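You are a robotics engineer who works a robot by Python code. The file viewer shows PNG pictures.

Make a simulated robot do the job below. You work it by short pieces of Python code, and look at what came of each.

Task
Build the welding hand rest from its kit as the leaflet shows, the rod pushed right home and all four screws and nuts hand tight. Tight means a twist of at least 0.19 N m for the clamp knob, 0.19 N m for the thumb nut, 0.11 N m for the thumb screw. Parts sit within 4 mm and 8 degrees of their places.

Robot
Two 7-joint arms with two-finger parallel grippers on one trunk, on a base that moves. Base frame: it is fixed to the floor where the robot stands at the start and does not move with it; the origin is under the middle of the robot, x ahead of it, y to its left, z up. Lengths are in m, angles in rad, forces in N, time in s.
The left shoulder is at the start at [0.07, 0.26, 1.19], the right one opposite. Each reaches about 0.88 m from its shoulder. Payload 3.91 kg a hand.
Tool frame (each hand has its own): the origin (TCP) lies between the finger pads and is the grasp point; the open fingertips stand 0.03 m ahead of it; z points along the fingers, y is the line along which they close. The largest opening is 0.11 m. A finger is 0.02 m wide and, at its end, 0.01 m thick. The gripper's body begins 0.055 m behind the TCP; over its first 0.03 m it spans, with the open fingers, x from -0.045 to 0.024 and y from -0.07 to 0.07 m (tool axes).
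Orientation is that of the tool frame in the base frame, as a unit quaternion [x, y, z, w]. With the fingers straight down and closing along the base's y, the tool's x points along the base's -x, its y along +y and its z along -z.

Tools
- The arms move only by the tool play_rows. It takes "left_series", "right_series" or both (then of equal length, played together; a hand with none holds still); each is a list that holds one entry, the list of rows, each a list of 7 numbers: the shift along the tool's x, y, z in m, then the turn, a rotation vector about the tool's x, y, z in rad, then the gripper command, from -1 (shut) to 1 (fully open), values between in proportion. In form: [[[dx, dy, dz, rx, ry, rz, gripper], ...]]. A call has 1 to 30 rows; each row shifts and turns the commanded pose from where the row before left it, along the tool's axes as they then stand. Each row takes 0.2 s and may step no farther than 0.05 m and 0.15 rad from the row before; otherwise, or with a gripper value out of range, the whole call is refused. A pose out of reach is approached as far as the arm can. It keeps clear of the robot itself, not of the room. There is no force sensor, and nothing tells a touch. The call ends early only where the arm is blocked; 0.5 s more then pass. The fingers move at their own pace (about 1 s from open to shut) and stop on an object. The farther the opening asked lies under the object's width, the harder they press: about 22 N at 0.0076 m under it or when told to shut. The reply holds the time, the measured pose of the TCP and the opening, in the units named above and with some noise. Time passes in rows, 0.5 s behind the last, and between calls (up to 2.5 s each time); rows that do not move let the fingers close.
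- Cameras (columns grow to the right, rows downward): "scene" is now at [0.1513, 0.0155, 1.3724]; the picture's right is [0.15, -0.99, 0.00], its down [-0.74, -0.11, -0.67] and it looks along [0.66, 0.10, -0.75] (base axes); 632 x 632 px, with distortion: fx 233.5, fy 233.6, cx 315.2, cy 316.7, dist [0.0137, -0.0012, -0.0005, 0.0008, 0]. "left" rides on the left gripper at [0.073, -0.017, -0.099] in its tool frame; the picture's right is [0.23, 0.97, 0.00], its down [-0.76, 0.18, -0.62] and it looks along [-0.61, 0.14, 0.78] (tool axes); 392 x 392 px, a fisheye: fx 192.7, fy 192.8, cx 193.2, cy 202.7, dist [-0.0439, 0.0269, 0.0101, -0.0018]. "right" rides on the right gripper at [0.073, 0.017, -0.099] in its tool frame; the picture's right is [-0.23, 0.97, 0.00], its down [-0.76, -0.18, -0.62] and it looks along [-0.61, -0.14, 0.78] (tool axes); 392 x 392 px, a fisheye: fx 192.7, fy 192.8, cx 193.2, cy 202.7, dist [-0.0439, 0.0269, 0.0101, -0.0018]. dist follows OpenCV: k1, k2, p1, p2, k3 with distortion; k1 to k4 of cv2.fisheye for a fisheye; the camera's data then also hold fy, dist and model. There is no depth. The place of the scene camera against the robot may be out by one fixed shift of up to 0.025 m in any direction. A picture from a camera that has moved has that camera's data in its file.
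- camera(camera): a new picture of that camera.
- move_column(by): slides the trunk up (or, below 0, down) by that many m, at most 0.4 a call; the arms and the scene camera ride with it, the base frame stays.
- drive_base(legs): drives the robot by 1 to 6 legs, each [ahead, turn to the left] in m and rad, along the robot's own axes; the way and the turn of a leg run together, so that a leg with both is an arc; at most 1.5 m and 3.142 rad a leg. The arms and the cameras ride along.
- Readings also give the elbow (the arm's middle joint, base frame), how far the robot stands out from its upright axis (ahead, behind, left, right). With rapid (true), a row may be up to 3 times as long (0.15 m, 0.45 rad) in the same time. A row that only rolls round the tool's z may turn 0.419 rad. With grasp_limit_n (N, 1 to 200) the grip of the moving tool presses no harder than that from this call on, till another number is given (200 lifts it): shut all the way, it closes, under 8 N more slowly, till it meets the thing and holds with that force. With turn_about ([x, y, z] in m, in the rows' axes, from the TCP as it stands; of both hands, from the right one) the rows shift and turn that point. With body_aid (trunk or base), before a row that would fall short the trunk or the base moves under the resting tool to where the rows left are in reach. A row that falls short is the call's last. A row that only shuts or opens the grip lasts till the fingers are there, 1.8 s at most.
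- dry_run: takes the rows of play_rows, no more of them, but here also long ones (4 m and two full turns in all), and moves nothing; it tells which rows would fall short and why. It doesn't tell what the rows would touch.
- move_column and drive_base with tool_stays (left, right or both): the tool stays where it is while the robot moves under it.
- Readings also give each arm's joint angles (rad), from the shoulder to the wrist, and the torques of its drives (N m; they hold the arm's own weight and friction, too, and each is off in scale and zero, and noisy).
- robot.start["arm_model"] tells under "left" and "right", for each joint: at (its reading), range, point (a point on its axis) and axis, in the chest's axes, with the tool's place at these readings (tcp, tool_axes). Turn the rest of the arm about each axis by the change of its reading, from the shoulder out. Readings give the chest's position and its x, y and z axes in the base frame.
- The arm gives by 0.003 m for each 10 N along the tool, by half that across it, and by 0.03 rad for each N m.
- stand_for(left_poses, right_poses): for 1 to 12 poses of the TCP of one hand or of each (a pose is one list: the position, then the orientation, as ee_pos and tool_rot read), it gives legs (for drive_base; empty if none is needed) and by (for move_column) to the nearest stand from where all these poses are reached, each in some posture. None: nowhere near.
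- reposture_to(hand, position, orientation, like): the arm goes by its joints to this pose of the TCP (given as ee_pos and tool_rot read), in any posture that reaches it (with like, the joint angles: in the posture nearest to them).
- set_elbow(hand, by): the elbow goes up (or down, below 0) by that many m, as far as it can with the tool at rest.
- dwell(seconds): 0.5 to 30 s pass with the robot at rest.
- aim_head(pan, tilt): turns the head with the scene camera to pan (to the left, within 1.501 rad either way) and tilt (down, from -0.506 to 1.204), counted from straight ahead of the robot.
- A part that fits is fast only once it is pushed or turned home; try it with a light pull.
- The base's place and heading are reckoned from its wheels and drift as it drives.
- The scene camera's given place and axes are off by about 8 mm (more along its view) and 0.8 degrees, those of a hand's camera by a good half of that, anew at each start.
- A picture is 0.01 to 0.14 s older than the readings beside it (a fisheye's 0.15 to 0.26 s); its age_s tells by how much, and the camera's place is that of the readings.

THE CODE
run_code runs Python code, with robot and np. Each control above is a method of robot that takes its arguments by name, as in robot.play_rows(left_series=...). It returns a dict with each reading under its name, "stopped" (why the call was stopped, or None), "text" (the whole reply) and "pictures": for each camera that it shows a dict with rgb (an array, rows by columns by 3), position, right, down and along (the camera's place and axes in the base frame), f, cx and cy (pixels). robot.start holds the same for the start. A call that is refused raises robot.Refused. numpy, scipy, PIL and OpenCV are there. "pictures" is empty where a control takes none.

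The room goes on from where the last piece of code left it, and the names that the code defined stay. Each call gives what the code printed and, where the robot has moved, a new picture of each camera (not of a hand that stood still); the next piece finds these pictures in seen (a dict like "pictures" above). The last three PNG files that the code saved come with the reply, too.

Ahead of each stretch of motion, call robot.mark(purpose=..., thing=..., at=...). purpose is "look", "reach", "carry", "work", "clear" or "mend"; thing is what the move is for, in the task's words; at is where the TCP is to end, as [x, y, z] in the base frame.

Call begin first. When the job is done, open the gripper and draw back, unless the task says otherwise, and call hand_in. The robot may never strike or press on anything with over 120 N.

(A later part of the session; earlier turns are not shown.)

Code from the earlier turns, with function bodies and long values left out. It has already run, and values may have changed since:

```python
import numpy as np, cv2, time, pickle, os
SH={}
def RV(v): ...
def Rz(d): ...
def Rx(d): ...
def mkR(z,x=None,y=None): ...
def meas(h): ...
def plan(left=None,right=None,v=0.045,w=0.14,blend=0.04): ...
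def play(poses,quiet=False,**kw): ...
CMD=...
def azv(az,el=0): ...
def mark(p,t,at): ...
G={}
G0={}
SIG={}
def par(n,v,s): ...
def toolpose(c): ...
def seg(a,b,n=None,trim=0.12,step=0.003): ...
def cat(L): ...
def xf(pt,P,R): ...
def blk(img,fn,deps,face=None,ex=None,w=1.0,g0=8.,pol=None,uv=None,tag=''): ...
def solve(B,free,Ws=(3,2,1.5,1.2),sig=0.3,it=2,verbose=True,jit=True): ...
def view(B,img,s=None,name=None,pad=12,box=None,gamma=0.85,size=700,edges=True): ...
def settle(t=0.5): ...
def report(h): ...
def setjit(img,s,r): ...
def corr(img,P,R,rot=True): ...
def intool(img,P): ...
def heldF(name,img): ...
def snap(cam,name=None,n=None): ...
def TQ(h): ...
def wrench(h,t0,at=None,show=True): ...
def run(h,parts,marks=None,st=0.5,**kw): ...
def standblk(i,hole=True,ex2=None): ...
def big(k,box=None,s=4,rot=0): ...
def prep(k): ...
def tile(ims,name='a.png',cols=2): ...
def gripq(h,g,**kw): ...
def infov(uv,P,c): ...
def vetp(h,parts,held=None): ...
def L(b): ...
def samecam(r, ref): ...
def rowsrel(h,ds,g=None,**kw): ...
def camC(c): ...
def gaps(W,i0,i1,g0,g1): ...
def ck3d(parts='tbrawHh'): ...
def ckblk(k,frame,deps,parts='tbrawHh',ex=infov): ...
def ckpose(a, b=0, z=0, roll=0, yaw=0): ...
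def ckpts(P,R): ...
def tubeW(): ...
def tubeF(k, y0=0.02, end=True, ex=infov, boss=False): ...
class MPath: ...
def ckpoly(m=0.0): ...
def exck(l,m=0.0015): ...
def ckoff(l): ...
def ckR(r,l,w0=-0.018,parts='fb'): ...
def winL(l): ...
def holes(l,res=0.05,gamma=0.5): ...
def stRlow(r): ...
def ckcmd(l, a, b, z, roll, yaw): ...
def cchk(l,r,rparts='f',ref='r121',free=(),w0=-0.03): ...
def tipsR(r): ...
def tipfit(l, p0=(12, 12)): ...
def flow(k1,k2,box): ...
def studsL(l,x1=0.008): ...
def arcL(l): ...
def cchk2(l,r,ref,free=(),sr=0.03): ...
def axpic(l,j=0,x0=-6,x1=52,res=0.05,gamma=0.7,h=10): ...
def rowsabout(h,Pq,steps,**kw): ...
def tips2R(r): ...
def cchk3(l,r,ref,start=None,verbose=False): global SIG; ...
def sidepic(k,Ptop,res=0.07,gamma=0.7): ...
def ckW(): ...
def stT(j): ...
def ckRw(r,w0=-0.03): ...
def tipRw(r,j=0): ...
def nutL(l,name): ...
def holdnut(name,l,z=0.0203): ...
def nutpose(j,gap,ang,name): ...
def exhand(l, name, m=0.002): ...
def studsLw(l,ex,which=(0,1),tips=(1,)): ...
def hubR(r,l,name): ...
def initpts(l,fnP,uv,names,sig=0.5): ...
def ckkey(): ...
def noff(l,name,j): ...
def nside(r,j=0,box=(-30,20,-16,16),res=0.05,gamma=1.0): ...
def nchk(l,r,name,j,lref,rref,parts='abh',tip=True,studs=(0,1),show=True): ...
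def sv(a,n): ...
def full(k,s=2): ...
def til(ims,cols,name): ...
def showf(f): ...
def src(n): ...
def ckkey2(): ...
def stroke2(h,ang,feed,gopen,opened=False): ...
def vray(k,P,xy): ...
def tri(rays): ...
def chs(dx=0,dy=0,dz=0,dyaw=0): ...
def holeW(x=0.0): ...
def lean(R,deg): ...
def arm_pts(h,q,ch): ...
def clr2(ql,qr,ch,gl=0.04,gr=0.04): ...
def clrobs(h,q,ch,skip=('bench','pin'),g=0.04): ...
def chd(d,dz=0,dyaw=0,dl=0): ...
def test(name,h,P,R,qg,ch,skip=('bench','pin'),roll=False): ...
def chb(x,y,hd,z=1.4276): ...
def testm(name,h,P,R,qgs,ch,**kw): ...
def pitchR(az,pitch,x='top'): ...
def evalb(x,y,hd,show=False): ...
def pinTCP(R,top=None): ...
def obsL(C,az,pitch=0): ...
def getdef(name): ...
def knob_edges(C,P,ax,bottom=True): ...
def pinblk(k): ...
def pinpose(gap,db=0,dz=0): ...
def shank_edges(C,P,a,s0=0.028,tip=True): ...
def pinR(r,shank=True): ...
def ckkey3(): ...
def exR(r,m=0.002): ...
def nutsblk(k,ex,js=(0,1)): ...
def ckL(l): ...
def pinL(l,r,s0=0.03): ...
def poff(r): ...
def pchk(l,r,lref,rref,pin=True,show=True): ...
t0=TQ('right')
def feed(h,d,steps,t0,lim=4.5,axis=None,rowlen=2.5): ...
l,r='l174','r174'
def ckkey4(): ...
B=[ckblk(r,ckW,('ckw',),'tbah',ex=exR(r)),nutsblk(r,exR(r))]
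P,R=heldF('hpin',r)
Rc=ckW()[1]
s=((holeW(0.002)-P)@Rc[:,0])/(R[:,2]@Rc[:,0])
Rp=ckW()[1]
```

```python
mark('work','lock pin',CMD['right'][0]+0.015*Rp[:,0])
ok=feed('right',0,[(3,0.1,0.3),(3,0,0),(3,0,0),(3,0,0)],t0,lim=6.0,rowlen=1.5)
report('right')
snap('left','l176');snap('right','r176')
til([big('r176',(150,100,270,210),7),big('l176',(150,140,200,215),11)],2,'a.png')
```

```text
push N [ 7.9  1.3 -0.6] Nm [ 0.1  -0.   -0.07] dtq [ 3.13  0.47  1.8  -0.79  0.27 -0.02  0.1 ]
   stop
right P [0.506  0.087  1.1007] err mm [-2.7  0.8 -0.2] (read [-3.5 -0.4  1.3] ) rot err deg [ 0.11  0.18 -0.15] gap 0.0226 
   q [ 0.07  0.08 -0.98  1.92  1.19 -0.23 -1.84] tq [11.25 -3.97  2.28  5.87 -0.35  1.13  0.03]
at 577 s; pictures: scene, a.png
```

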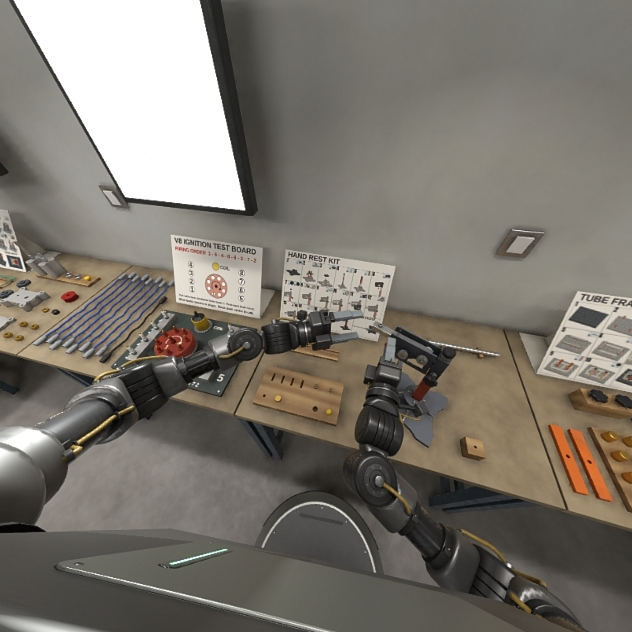

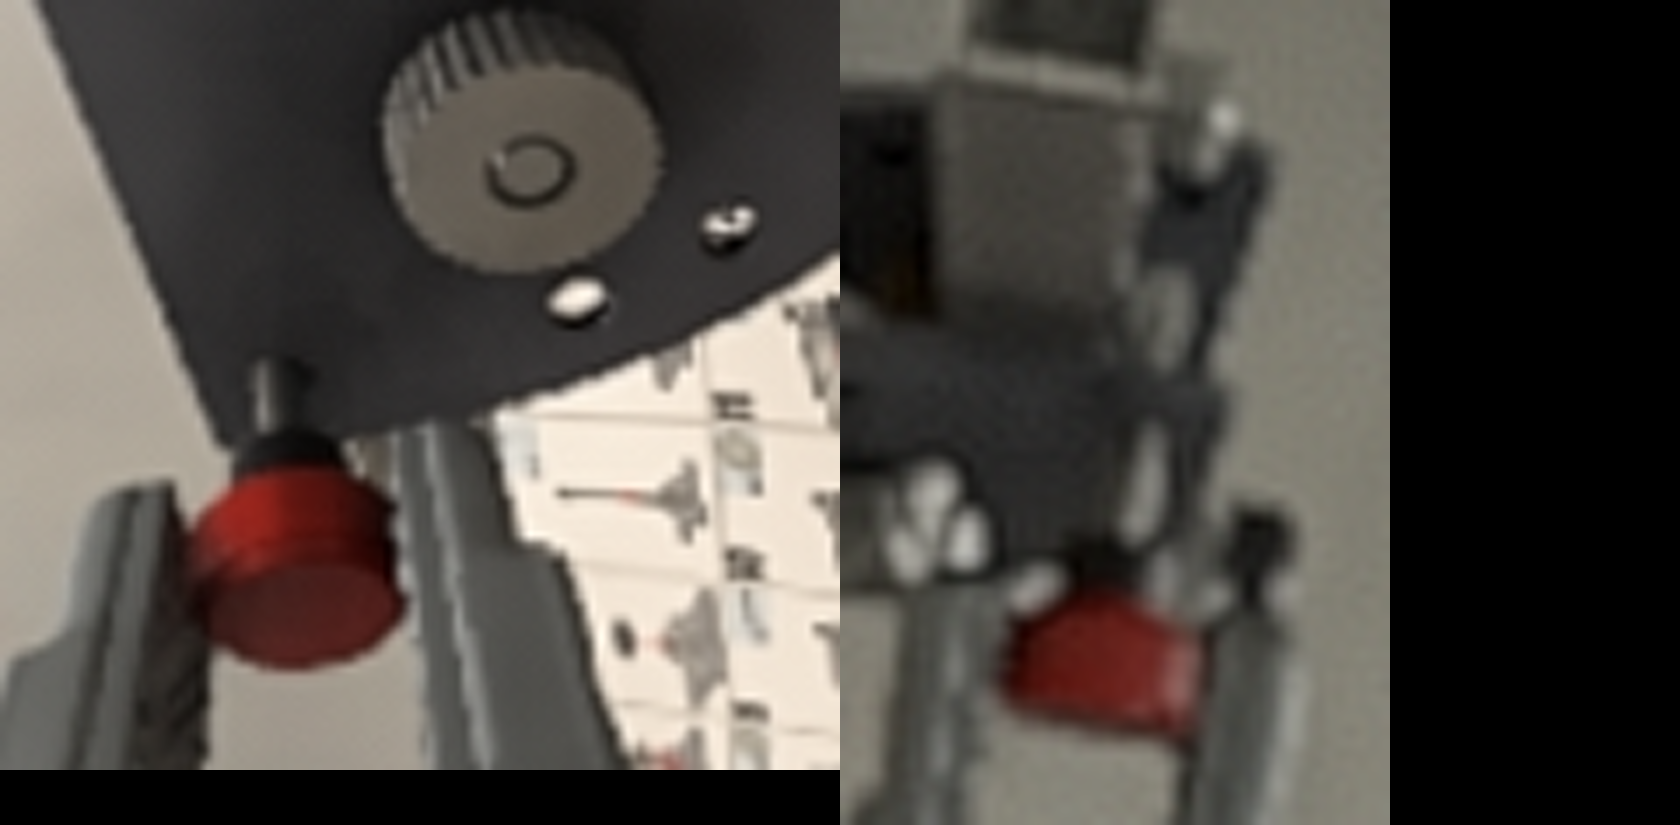

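```python
RT0=Rz(-5.8)@Rx(-1.1)
Pk_,Rk_=ckW()
par('mo',np.r_[Pk_+Rk_@np.array([0.0158,0.1476,-0.003]),0,0,-0.01],np.array([0.004,0.003,0.002,0.012,0.01,0.02]))
par('moS',np.array([0.00985,0.0083]),np.array([0.0002,0.0005]))
def moF(): return G['mo'][:3].copy(),RT0@RV(G['mo'][3:])
def mo_edges(C,inner=True,y0=-0.05,end=True):
    P,R=moF(); h,hi=G['moS']; c=(C-P)@R; sx=np.sign(c[0]); sz=np.sign(c[2]); E=[]
    if abs(c[0])>h and abs(c[2])>h: cs=[(sx,-sz),(-sx,sz)]
    elif abs(c[2])>h: cs=[(1,sz),(-1,sz)]
    else: cs=[(sx,1),(sx,-1)]
    for x,z in cs: E.append(seg([x*h,y0,z*h],[x*h,0,z*h],8,0.04))
    if end:
        vis=c[1]>0
        for s in (1,-1):
            if (vis and (s!=sx or abs(c[0])<h)) or (not vis and s==sx and abs(c[0])>h): E.append(seg([s*h,0,-h],[s*h,0,h],4,0.15))
            if (vis and (s!=sz or abs(c[2])<h)) or (not vis and s==sz and abs(c[2])>h): E.append(seg([-h,0,s*h],[h,0,s*h],4,0.15))
        if vis and inner:
            for s in (1,-1): E+=[seg([s*hi,0,-hi],[s*hi,0,hi],4,0.15),seg([-hi,0,s*hi],[hi,0,s*hi],4,0.15)]
    return xf(cat(E),P,R)
def moblk(k,ex=infov,**kw): return blk(k,lambda c:mo_edges(camC(c),**kw),('mo','moS'),ex=ex,tag='mouth',g0=5.0)
l='l176'; setjit(l,0.0015,0.002); samecam(l,'l171'); setjit(l,0.0015,0.002)
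Bs=L(standblk(l,hole=False)); solve(Bs,[])
tile([view([moblk(l)],l,box=(140,110,200,185),size=900),view(Bs,l,box=(0,100,130,230),size=900)])
```

```text
l176 plate 33/56 0.31 | collar 19/28 0.38
at 577 s; pictures: a.png
```

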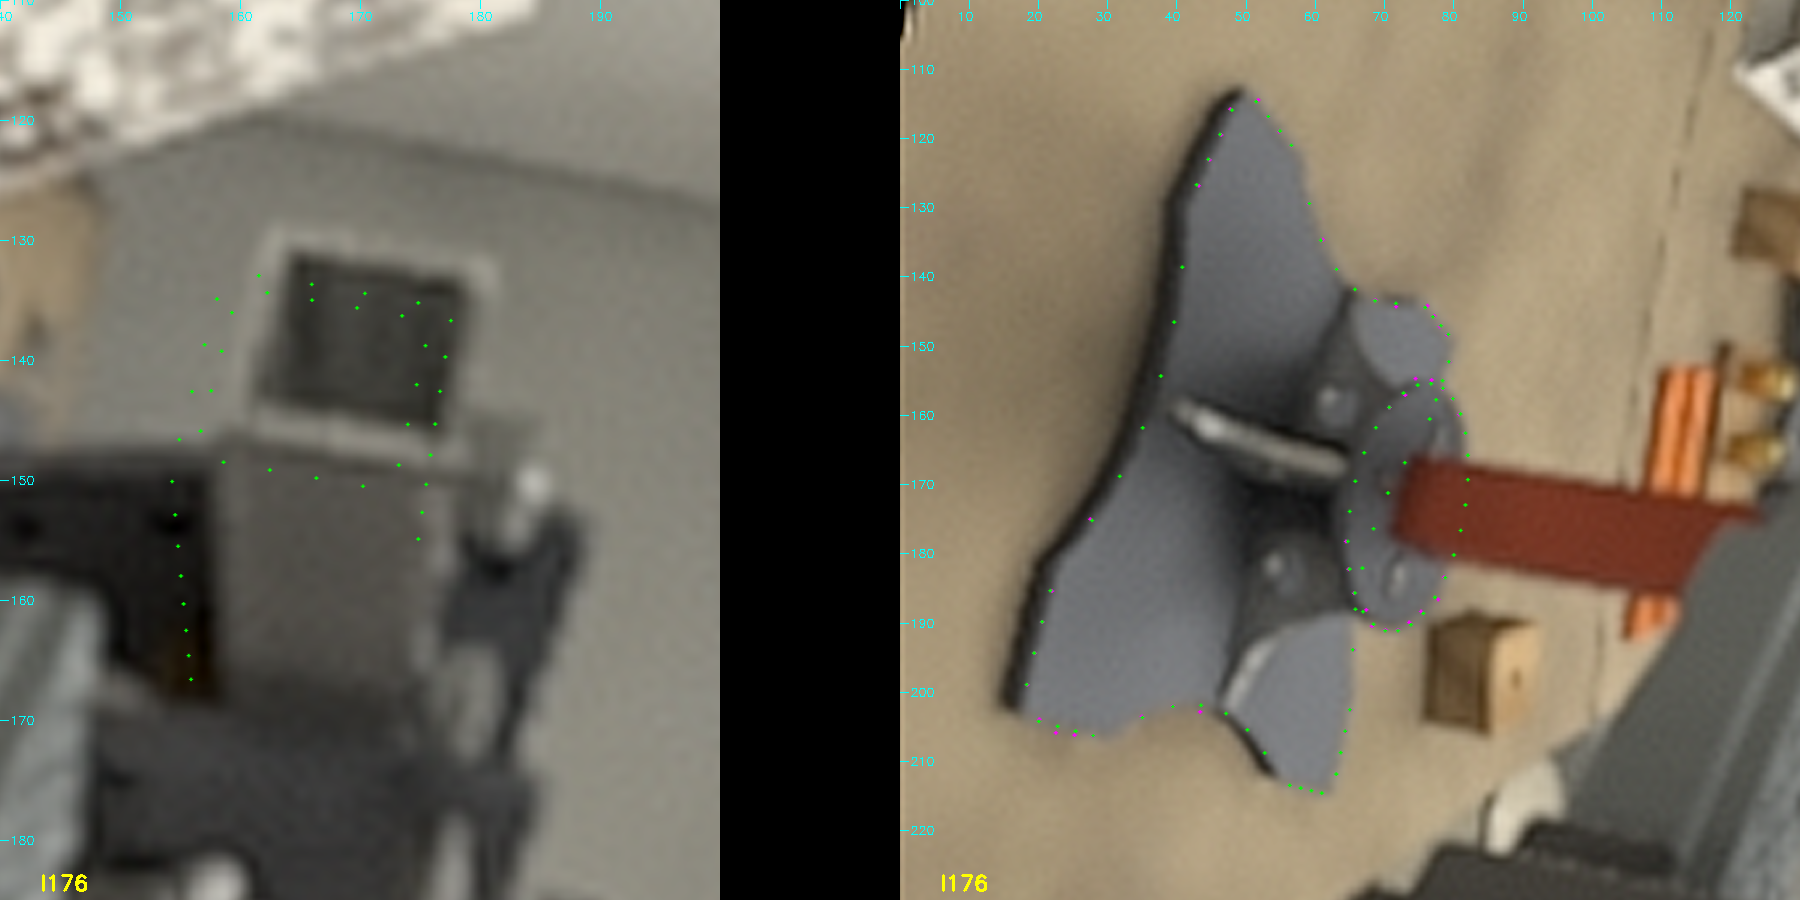

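```python
def mokey():
    P,R=moF(); h=G['moS'][1]; return P+np.array([[h,0,-h],[h,0,h],[-h,0,h],[-h,0,-h]])@R.T
G['moS'][1]=0.0079; G0['moS'][1]=0.0079
SIG['mo']=np.array([0.005,0.002,0.004,0.012,0.01,0.02])
initpts(l,mokey,[(163.8,131.2),(179.2,133.7),(176.6,146.5),(161.0,143.3)],['mo'])
B=[moblk(l)]; solve(B,['mo','moS'],jit=False); print(moF())
Pm,Rm=moF()
Pgr=Pm+Rm@np.array([0.0,-0.0175,0.0027])
print('grip point in tool',intool(l,Pgr)*1000)
tile([view(B,l,box=(140,110,200,185),size=900)])
```

```text
init res px [ 0.3 -0.4  0.1 -0.3 -0.2  0.1 -0.3  0.6]
mo         [ 579.31  156.3  1085.64   12.24   -2.09  -29.8 ] +- [ 0.74  1.73  0.13  4.45  7.96 14.66]
moS        [10.25  7.67] +- [0.12 0.12]
  l176 mouth 39/40 0.23
(array([0.5793, 0.1563, 1.0856]), array([[ 0.9914,  0.1306, -0.0016],
       [-0.1306,  0.9914,  0.0072],
       [ 0.0025, -0.0069,  1.    ]]))
grip point in tool [  0.0381 -25.6181  89.2158]
at 577 s; pictures: a.png
```

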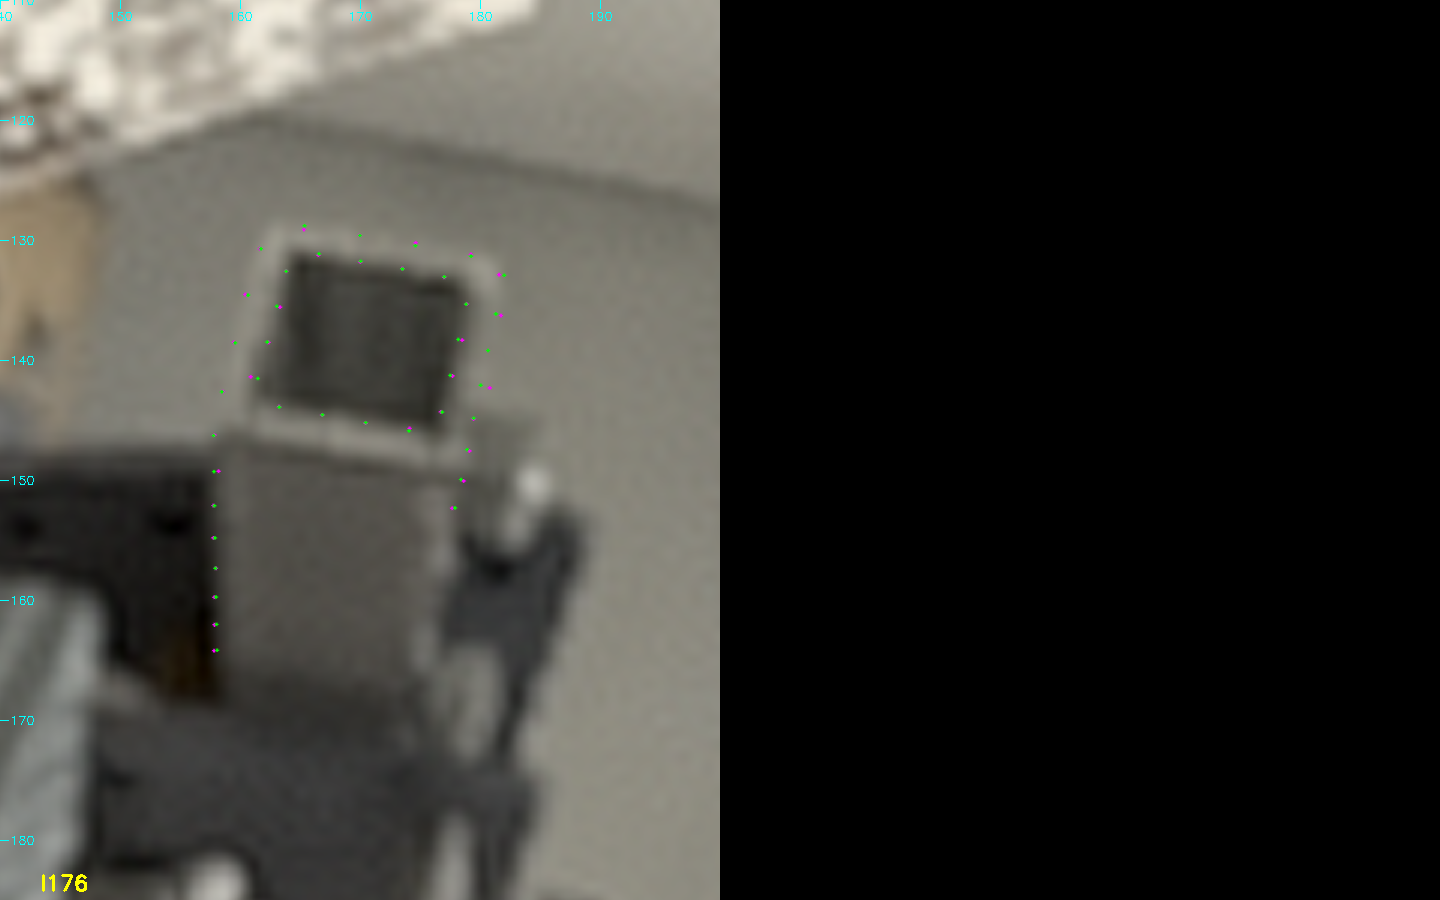

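```python
Pv,Rv=toolpose(SH['l176'])
Rg=mkR(azv(-48),x=azv(42))
Pq,Rq=corr('l176',Pgr-Rg[:,2]*0.018,Rg)
Pc,Rc_,_=CMD['left']
W=[(Pq-Rq[:,2]*0.04,Rq,0.06,0.02),(Pq,Rq,0.042)]
pl=plan(left=W,v=0.02)['left']
for P,R,g in pl: print(np.round((P-Pq)@Rq*1000,1),round(g,3))
if vetp('left',[pl]):
    run('left',[pl],{0:('reach','arm tube',Pq)})
    snap('left','l177'); setjit('l177',0.0015,0.002); G['j_l177']=G['j_l176'].copy()
    tile([view([moblk('l177')],'l177',box=(130,120,260,230),size=1000)])
```

```text
[ -1.   20.4 -64.8] 0.076
[ -0.5  11.2 -53.5] 0.069
[ -0.1   2.7 -37.3] 0.059
[ -0.    0.  -19.3] 0.051
[-0.   0.  -6.4] 0.045
[0. 0. 0.] 0.042
6 rows dry ok | end [ 0.71  0.24 -1.11  1.31 -0.23  0.28 -0.89] min margin 0.65 clr [0.03 0.03 0.02 0.02 0.02 0.02]
left P [0.5678 0.1517 1.0862] err mm [ 0.   0.3 -1.6] (read [-0.3 -1.3 -1.9] ) rot err deg [-0.12 -0.14  0.02] gap 0.0419 
   q [ 0.7   0.24 -1.11  1.3  -0.22  0.29 -0.89] tq [22.37 -0.19  9.12  7.19  1.01  0.65 -0.03]
at 580 s; pictures: scene, left, a.png
```

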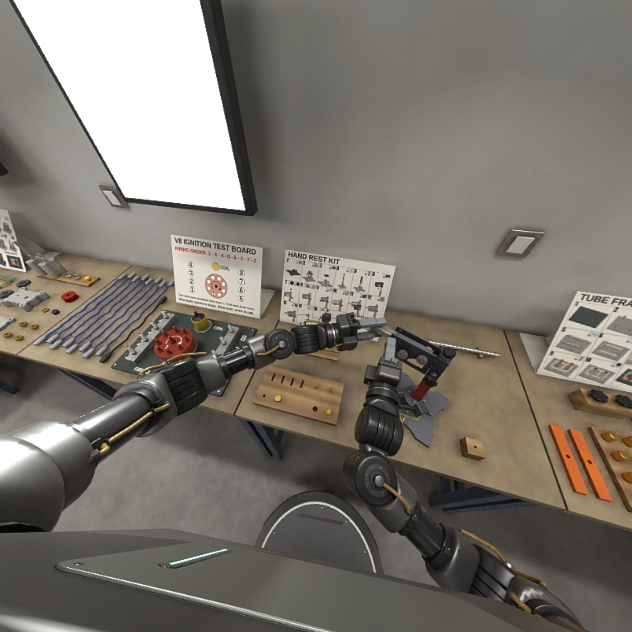

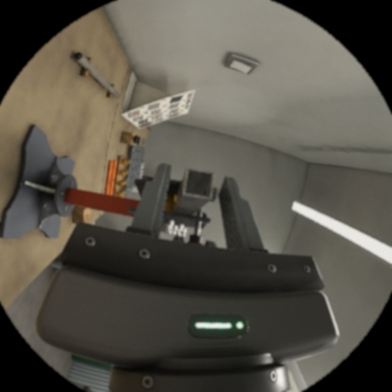

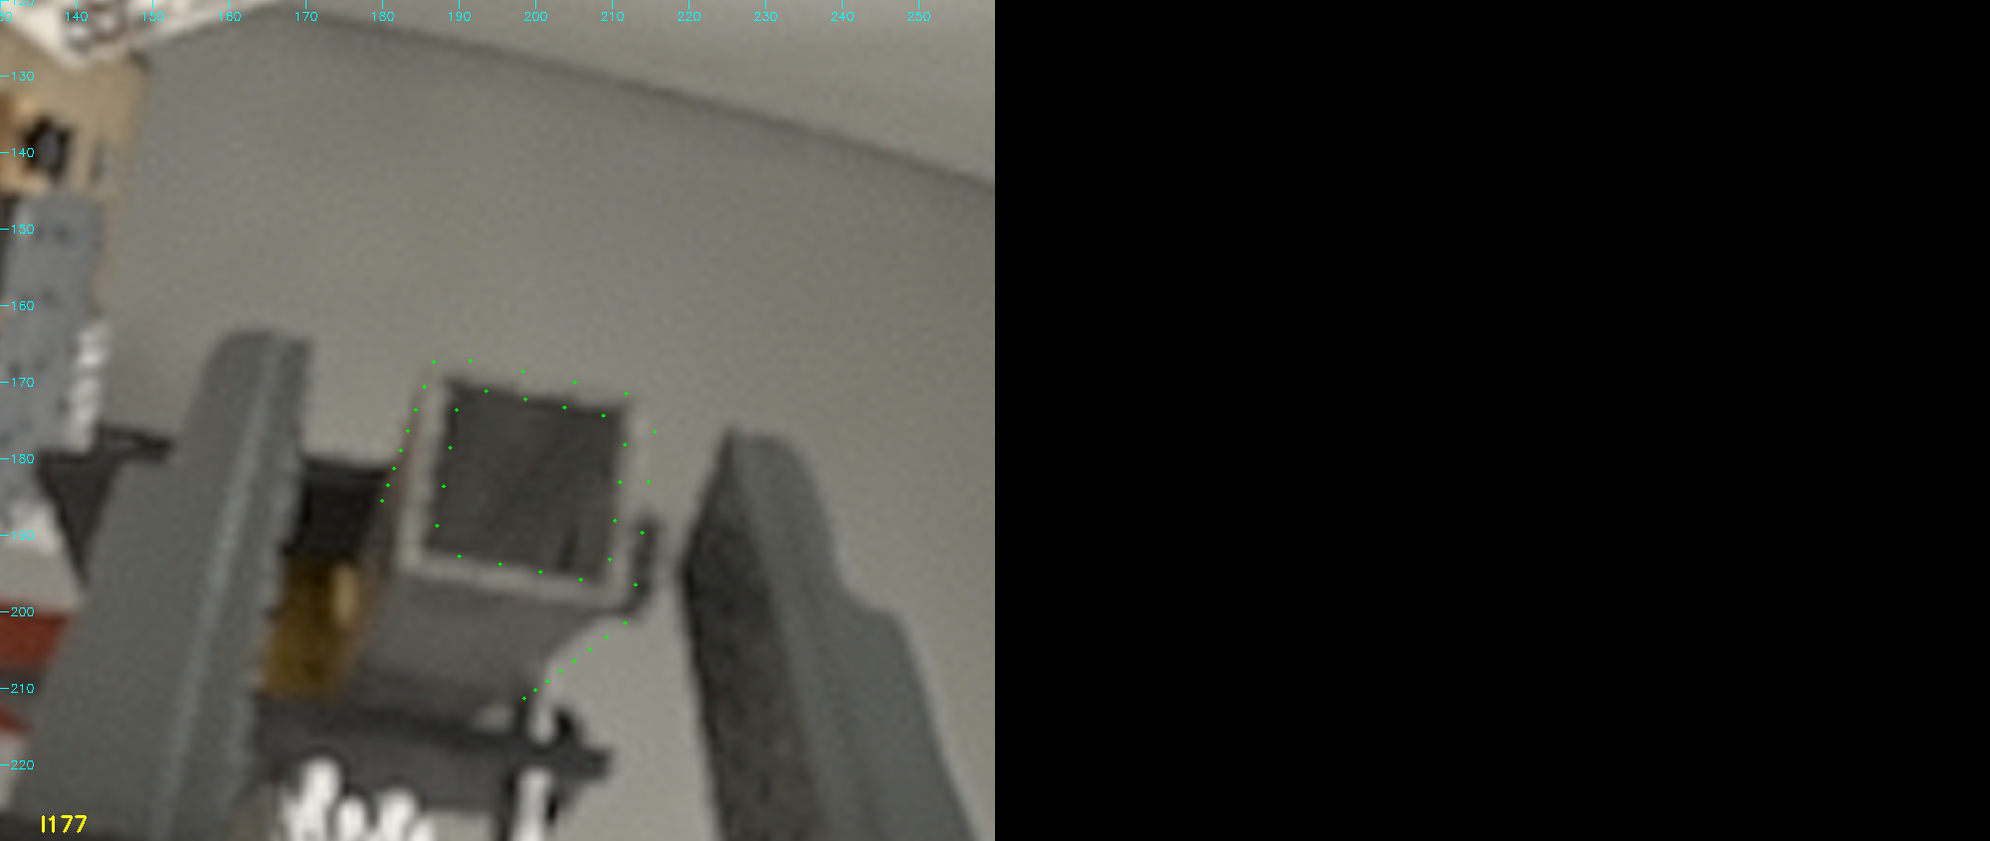

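```python
l='l177'
B=[moblk(l)]; solve(B,[],jit=True); prep(l)
d=intool(l,Pgr)*1000; print('grip point in tool',d,G['j_l177'])
tl0=TQ('left'); tr1=TQ('right')
if abs(d[1])>0.8:
    Pc,Rc_,g=CMD['left']; play({'left':[(Pc+Rc_[:,1]*d[1]*1e-3,Rc_,0.03)]},quiet=True)
    tl0=TQ('left')
mark('work','arm tube',CMD['left'][0])
gripq('left',0.0); settle()
print('left');wrench('left',tl0); print('right');wrench('right',t0); report('left')
snap('left','l178')
til([big(k,(140,150,250,240),8) for k in ('l177','l178')],2,'a.png')
```

```text
l177 mouth 35/40 0.48
grip point in tool [ 0.7746  1.375  14.6851] [ 0.0014 -0.0016  0.0014  0.001  -0.0002  0.0005]
left
   push N [-1.2 -2.1 -2. ] Nm [ 0.06 -0.09  0.12] dtq [-2.41 -0.39 -1.74  0.28 -0.64 -0.1  -0.11]
right
   push N [ 7.4  1.6 -0.8] Nm [ 0.1   0.   -0.06] dtq [ 2.51  0.3   1.69 -0.79  0.17 -0.08  0.11]
left P [0.5676 0.1516 1.0899] err mm [-0.2  0.3  0.7] (read [-0.5  0.2  0.5] ) rot err deg [-0.36 -0.17  0.07] gap 0.0269 
   q [ 0.7   0.25 -1.1   1.31 -0.22  0.29 -0.89] tq [20.15 -1.06  7.02  7.13  0.35  0.6  -0.16]
at 582 s; pictures: scene, left, a.png
```

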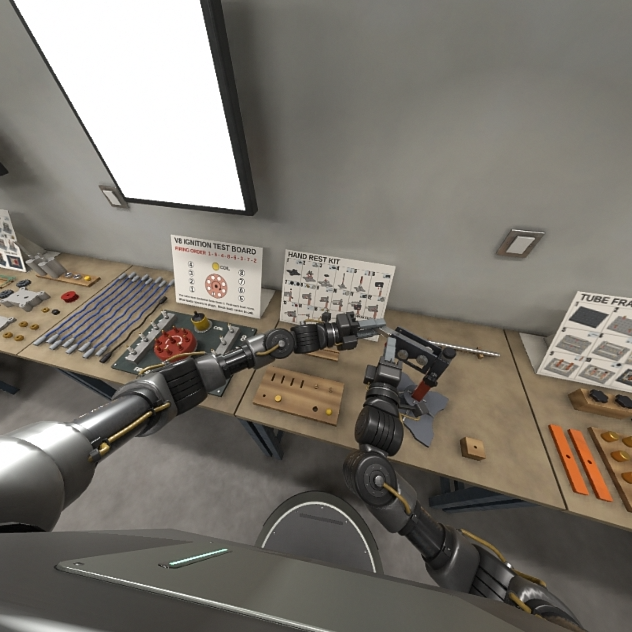

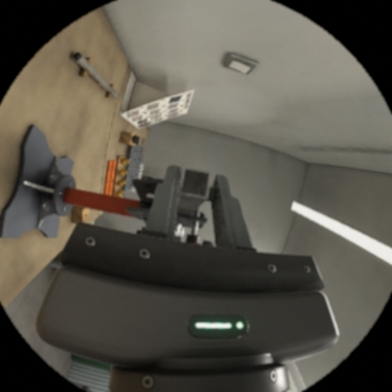

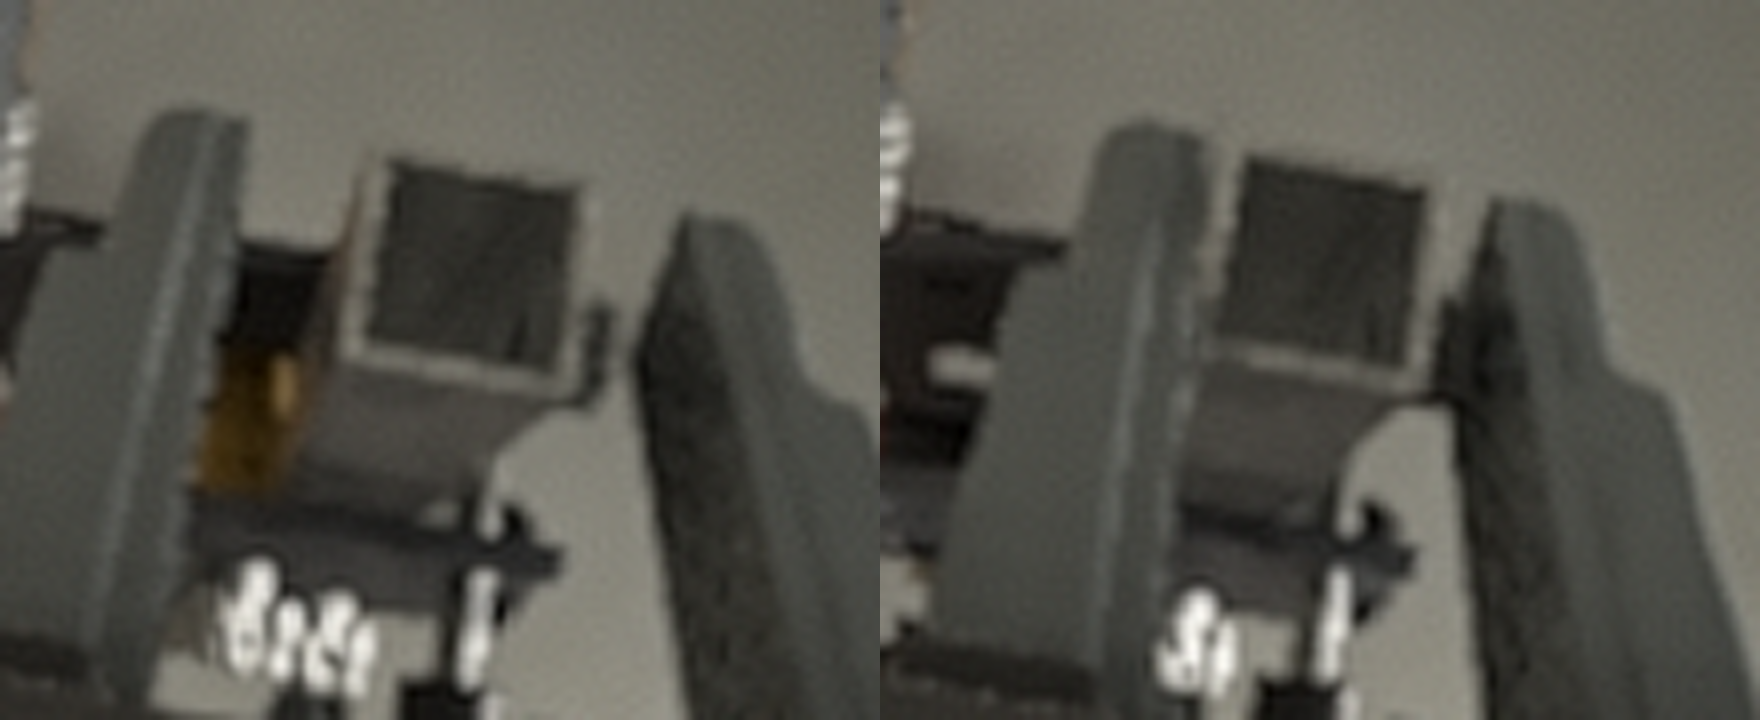

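```python
def rows2(dl,dr,n=2):
    Pl,Rl,gl=CMD['left'];Pr,Rr,gr=CMD['right']
    return play({'left':[(Pl+Rp@np.array(dl)*1e-3*(i+1)/n,Rl,gl) for i in range(n)],'right':[(Pr+Rp@np.array(dr)*1e-3*(i+1)/n,Rr,gr) for i in range(n)]},quiet=True)
mark('work','lock pin',CMD['right'][0]+0.012*Rp[:,0])
ks=[]
for i in range(2):
    rows2((-1.0,0,0.2*(i==0)),(1.2,-0.2*(i==0),0))
    wl=wrench('left',tl0,show=False);wr=wrench('right',t0,show=False)
    print(i,'left',np.round(wl[:3],1),'right',np.round(wr[:3],1),'err',np.round((meas('right')[0]-CMD['right'][0])@Rp*1000,1))
    k='r%d'%(179+i);snap('right',k);ks.append(k)
    if wr[0]>18 or wr[0]+wl[0]>10: break
til([big(k,(165,130,245,200),7) for k in ['r176']+ks],3,'a.png')
```

```text
0 left [-1.3 -1.4 -2. ] right [ 7.3 -0.2 -0.4] err [-4.4 -0.6  1.3]
1 left [-4.7  0.5 -1.4] right [ 9.2 -0.4 -1. ] err [-3.8  0.4 -0.1]
at 583 s; pictures: scene, a.png
```

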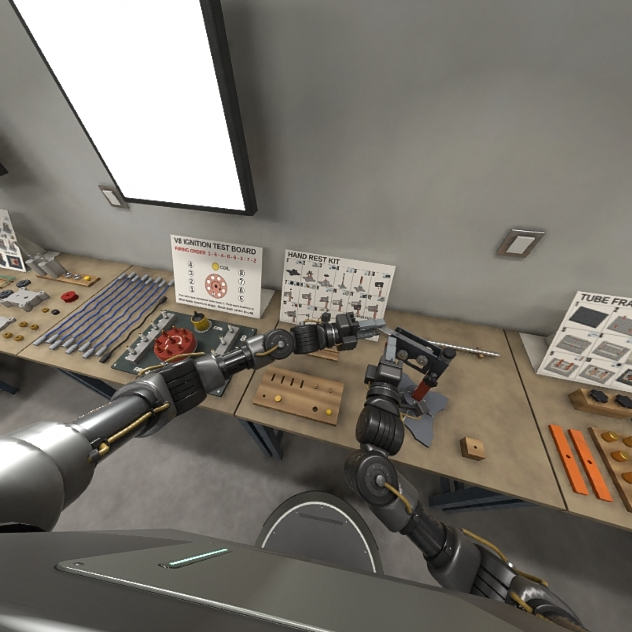

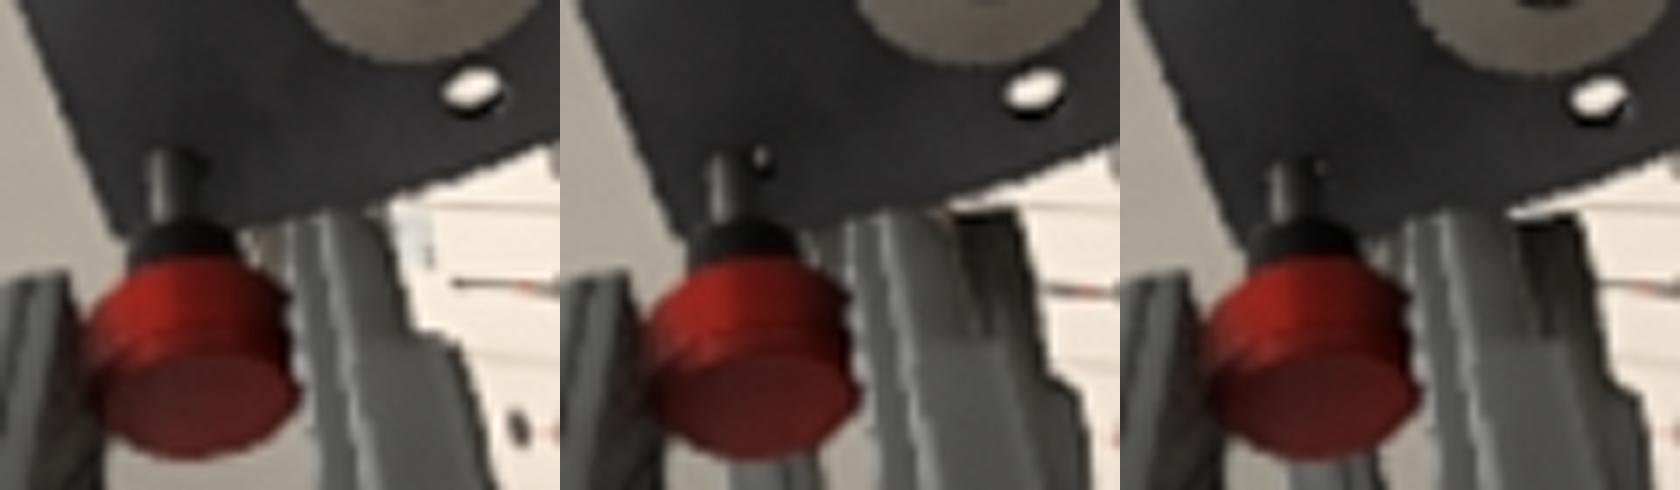

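```python
ks=[]
for i in range(4):
    rowsrel('right',[(1.5,0,0),(3.0,0,0)])
    wl=wrench('left',tl0,show=False);wr=wrench('right',t0,show=False)
    print(i,'left',np.round(wl[:3],1),'right',np.round(wr[:3],1),'err',np.round((meas('right')[0]-CMD['right'][0])@Rp*1000,1))
    k='r%d'%(181+i);snap('right',k);ks.append(k)
    if wr[0]>14 or wr[0]+wl[0]>9: break
snap('left','l184')
til([big(k,(165,130,245,200),6) for k in ks]+[big('l184',(170,195,230,245),8)],3,'a.png')
```

```text
0 left [-3.8 -0.3 -1.5] right [ 9.3  1.5 -1.8] err [-4.8  0.5  0.8]
1 left [-3.7 -0.8 -1.7] right [ 9.6  1.4 -1.6] err [-5.2 -0.1  0.3]
2 left [-3.9  0.  -1.5] right [9.8 0.7 0.6] err [-4.5 -0.7  0.2]
3 left [-3.1 -0.8 -1.9] right [12.1  1.   0.6] err [-4.2  0.9  1. ]
at 586 s; pictures: scene, right, a.png
```

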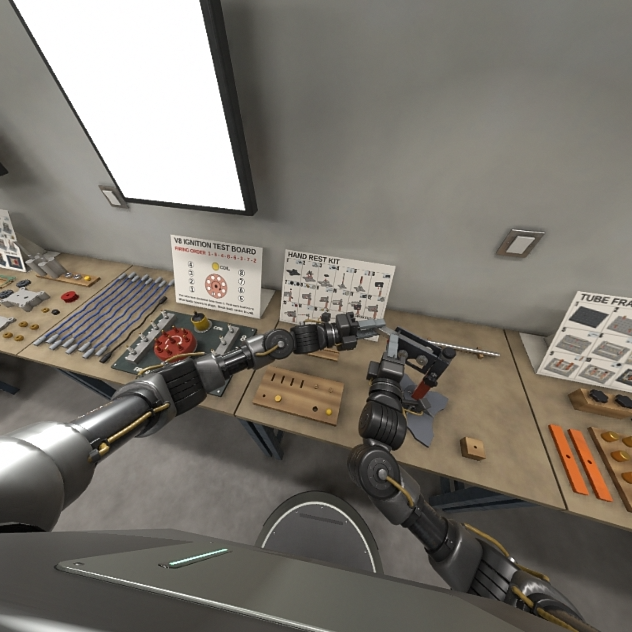

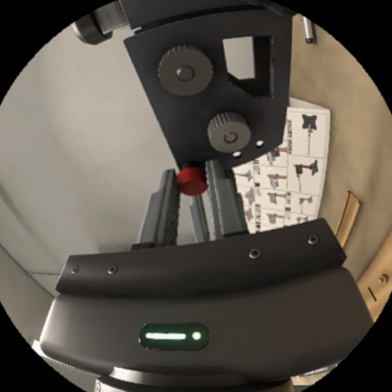

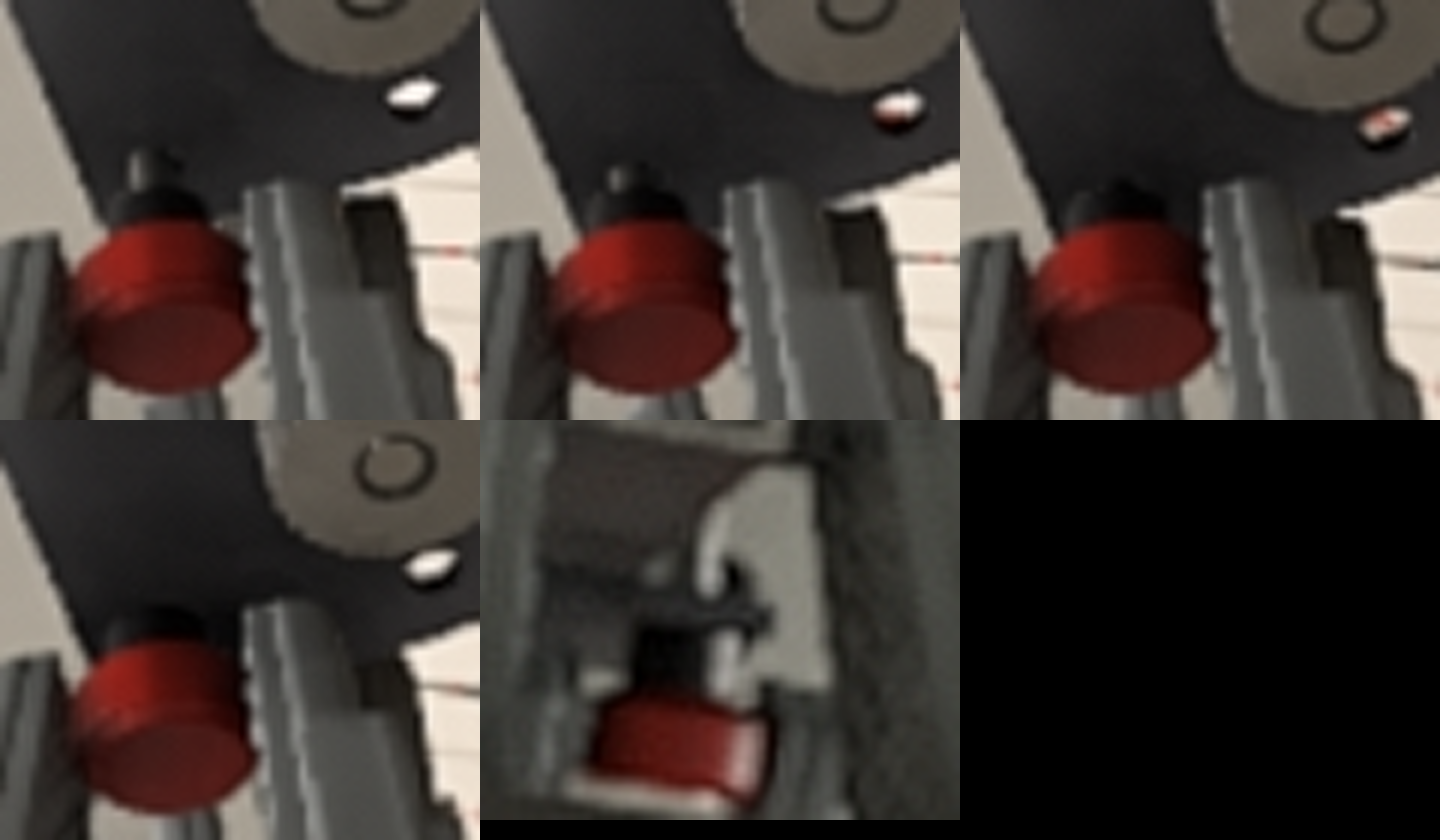

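```python
for i in range(2):
    rows2((-0.8,0,0),(1.0,0,0))
    wl=wrench('left',tl0,show=False);wr=wrench('right',t0,show=False)
    print(i,'left',np.round(wl[:3],1),'right',np.round(wr[:3],1),'err',np.round((meas('right')[0]-CMD['right'][0])@Rp*1000,1))
    if wr[0]>16 or wr[0]+wl[0]>10: break
snap('left','l185');snap('right','r185')
til([big(k,(165,130,245,200),6) for k in ['r184','r185']]+[big(k,(170,195,230,245),8) for k in ('l184','l185')],2,'a.png')
```

```text
0 left [-6.5 -0.8  0.7] right [13.  -0.8 -1.1] err [-5.3  0.7  0.9]
1 left [-7.4 -0.4  0.5] right [15.1  0.7 -1.1] err [-6.3  0.7  0.9]
at 587 s; pictures: scene, a.png
```

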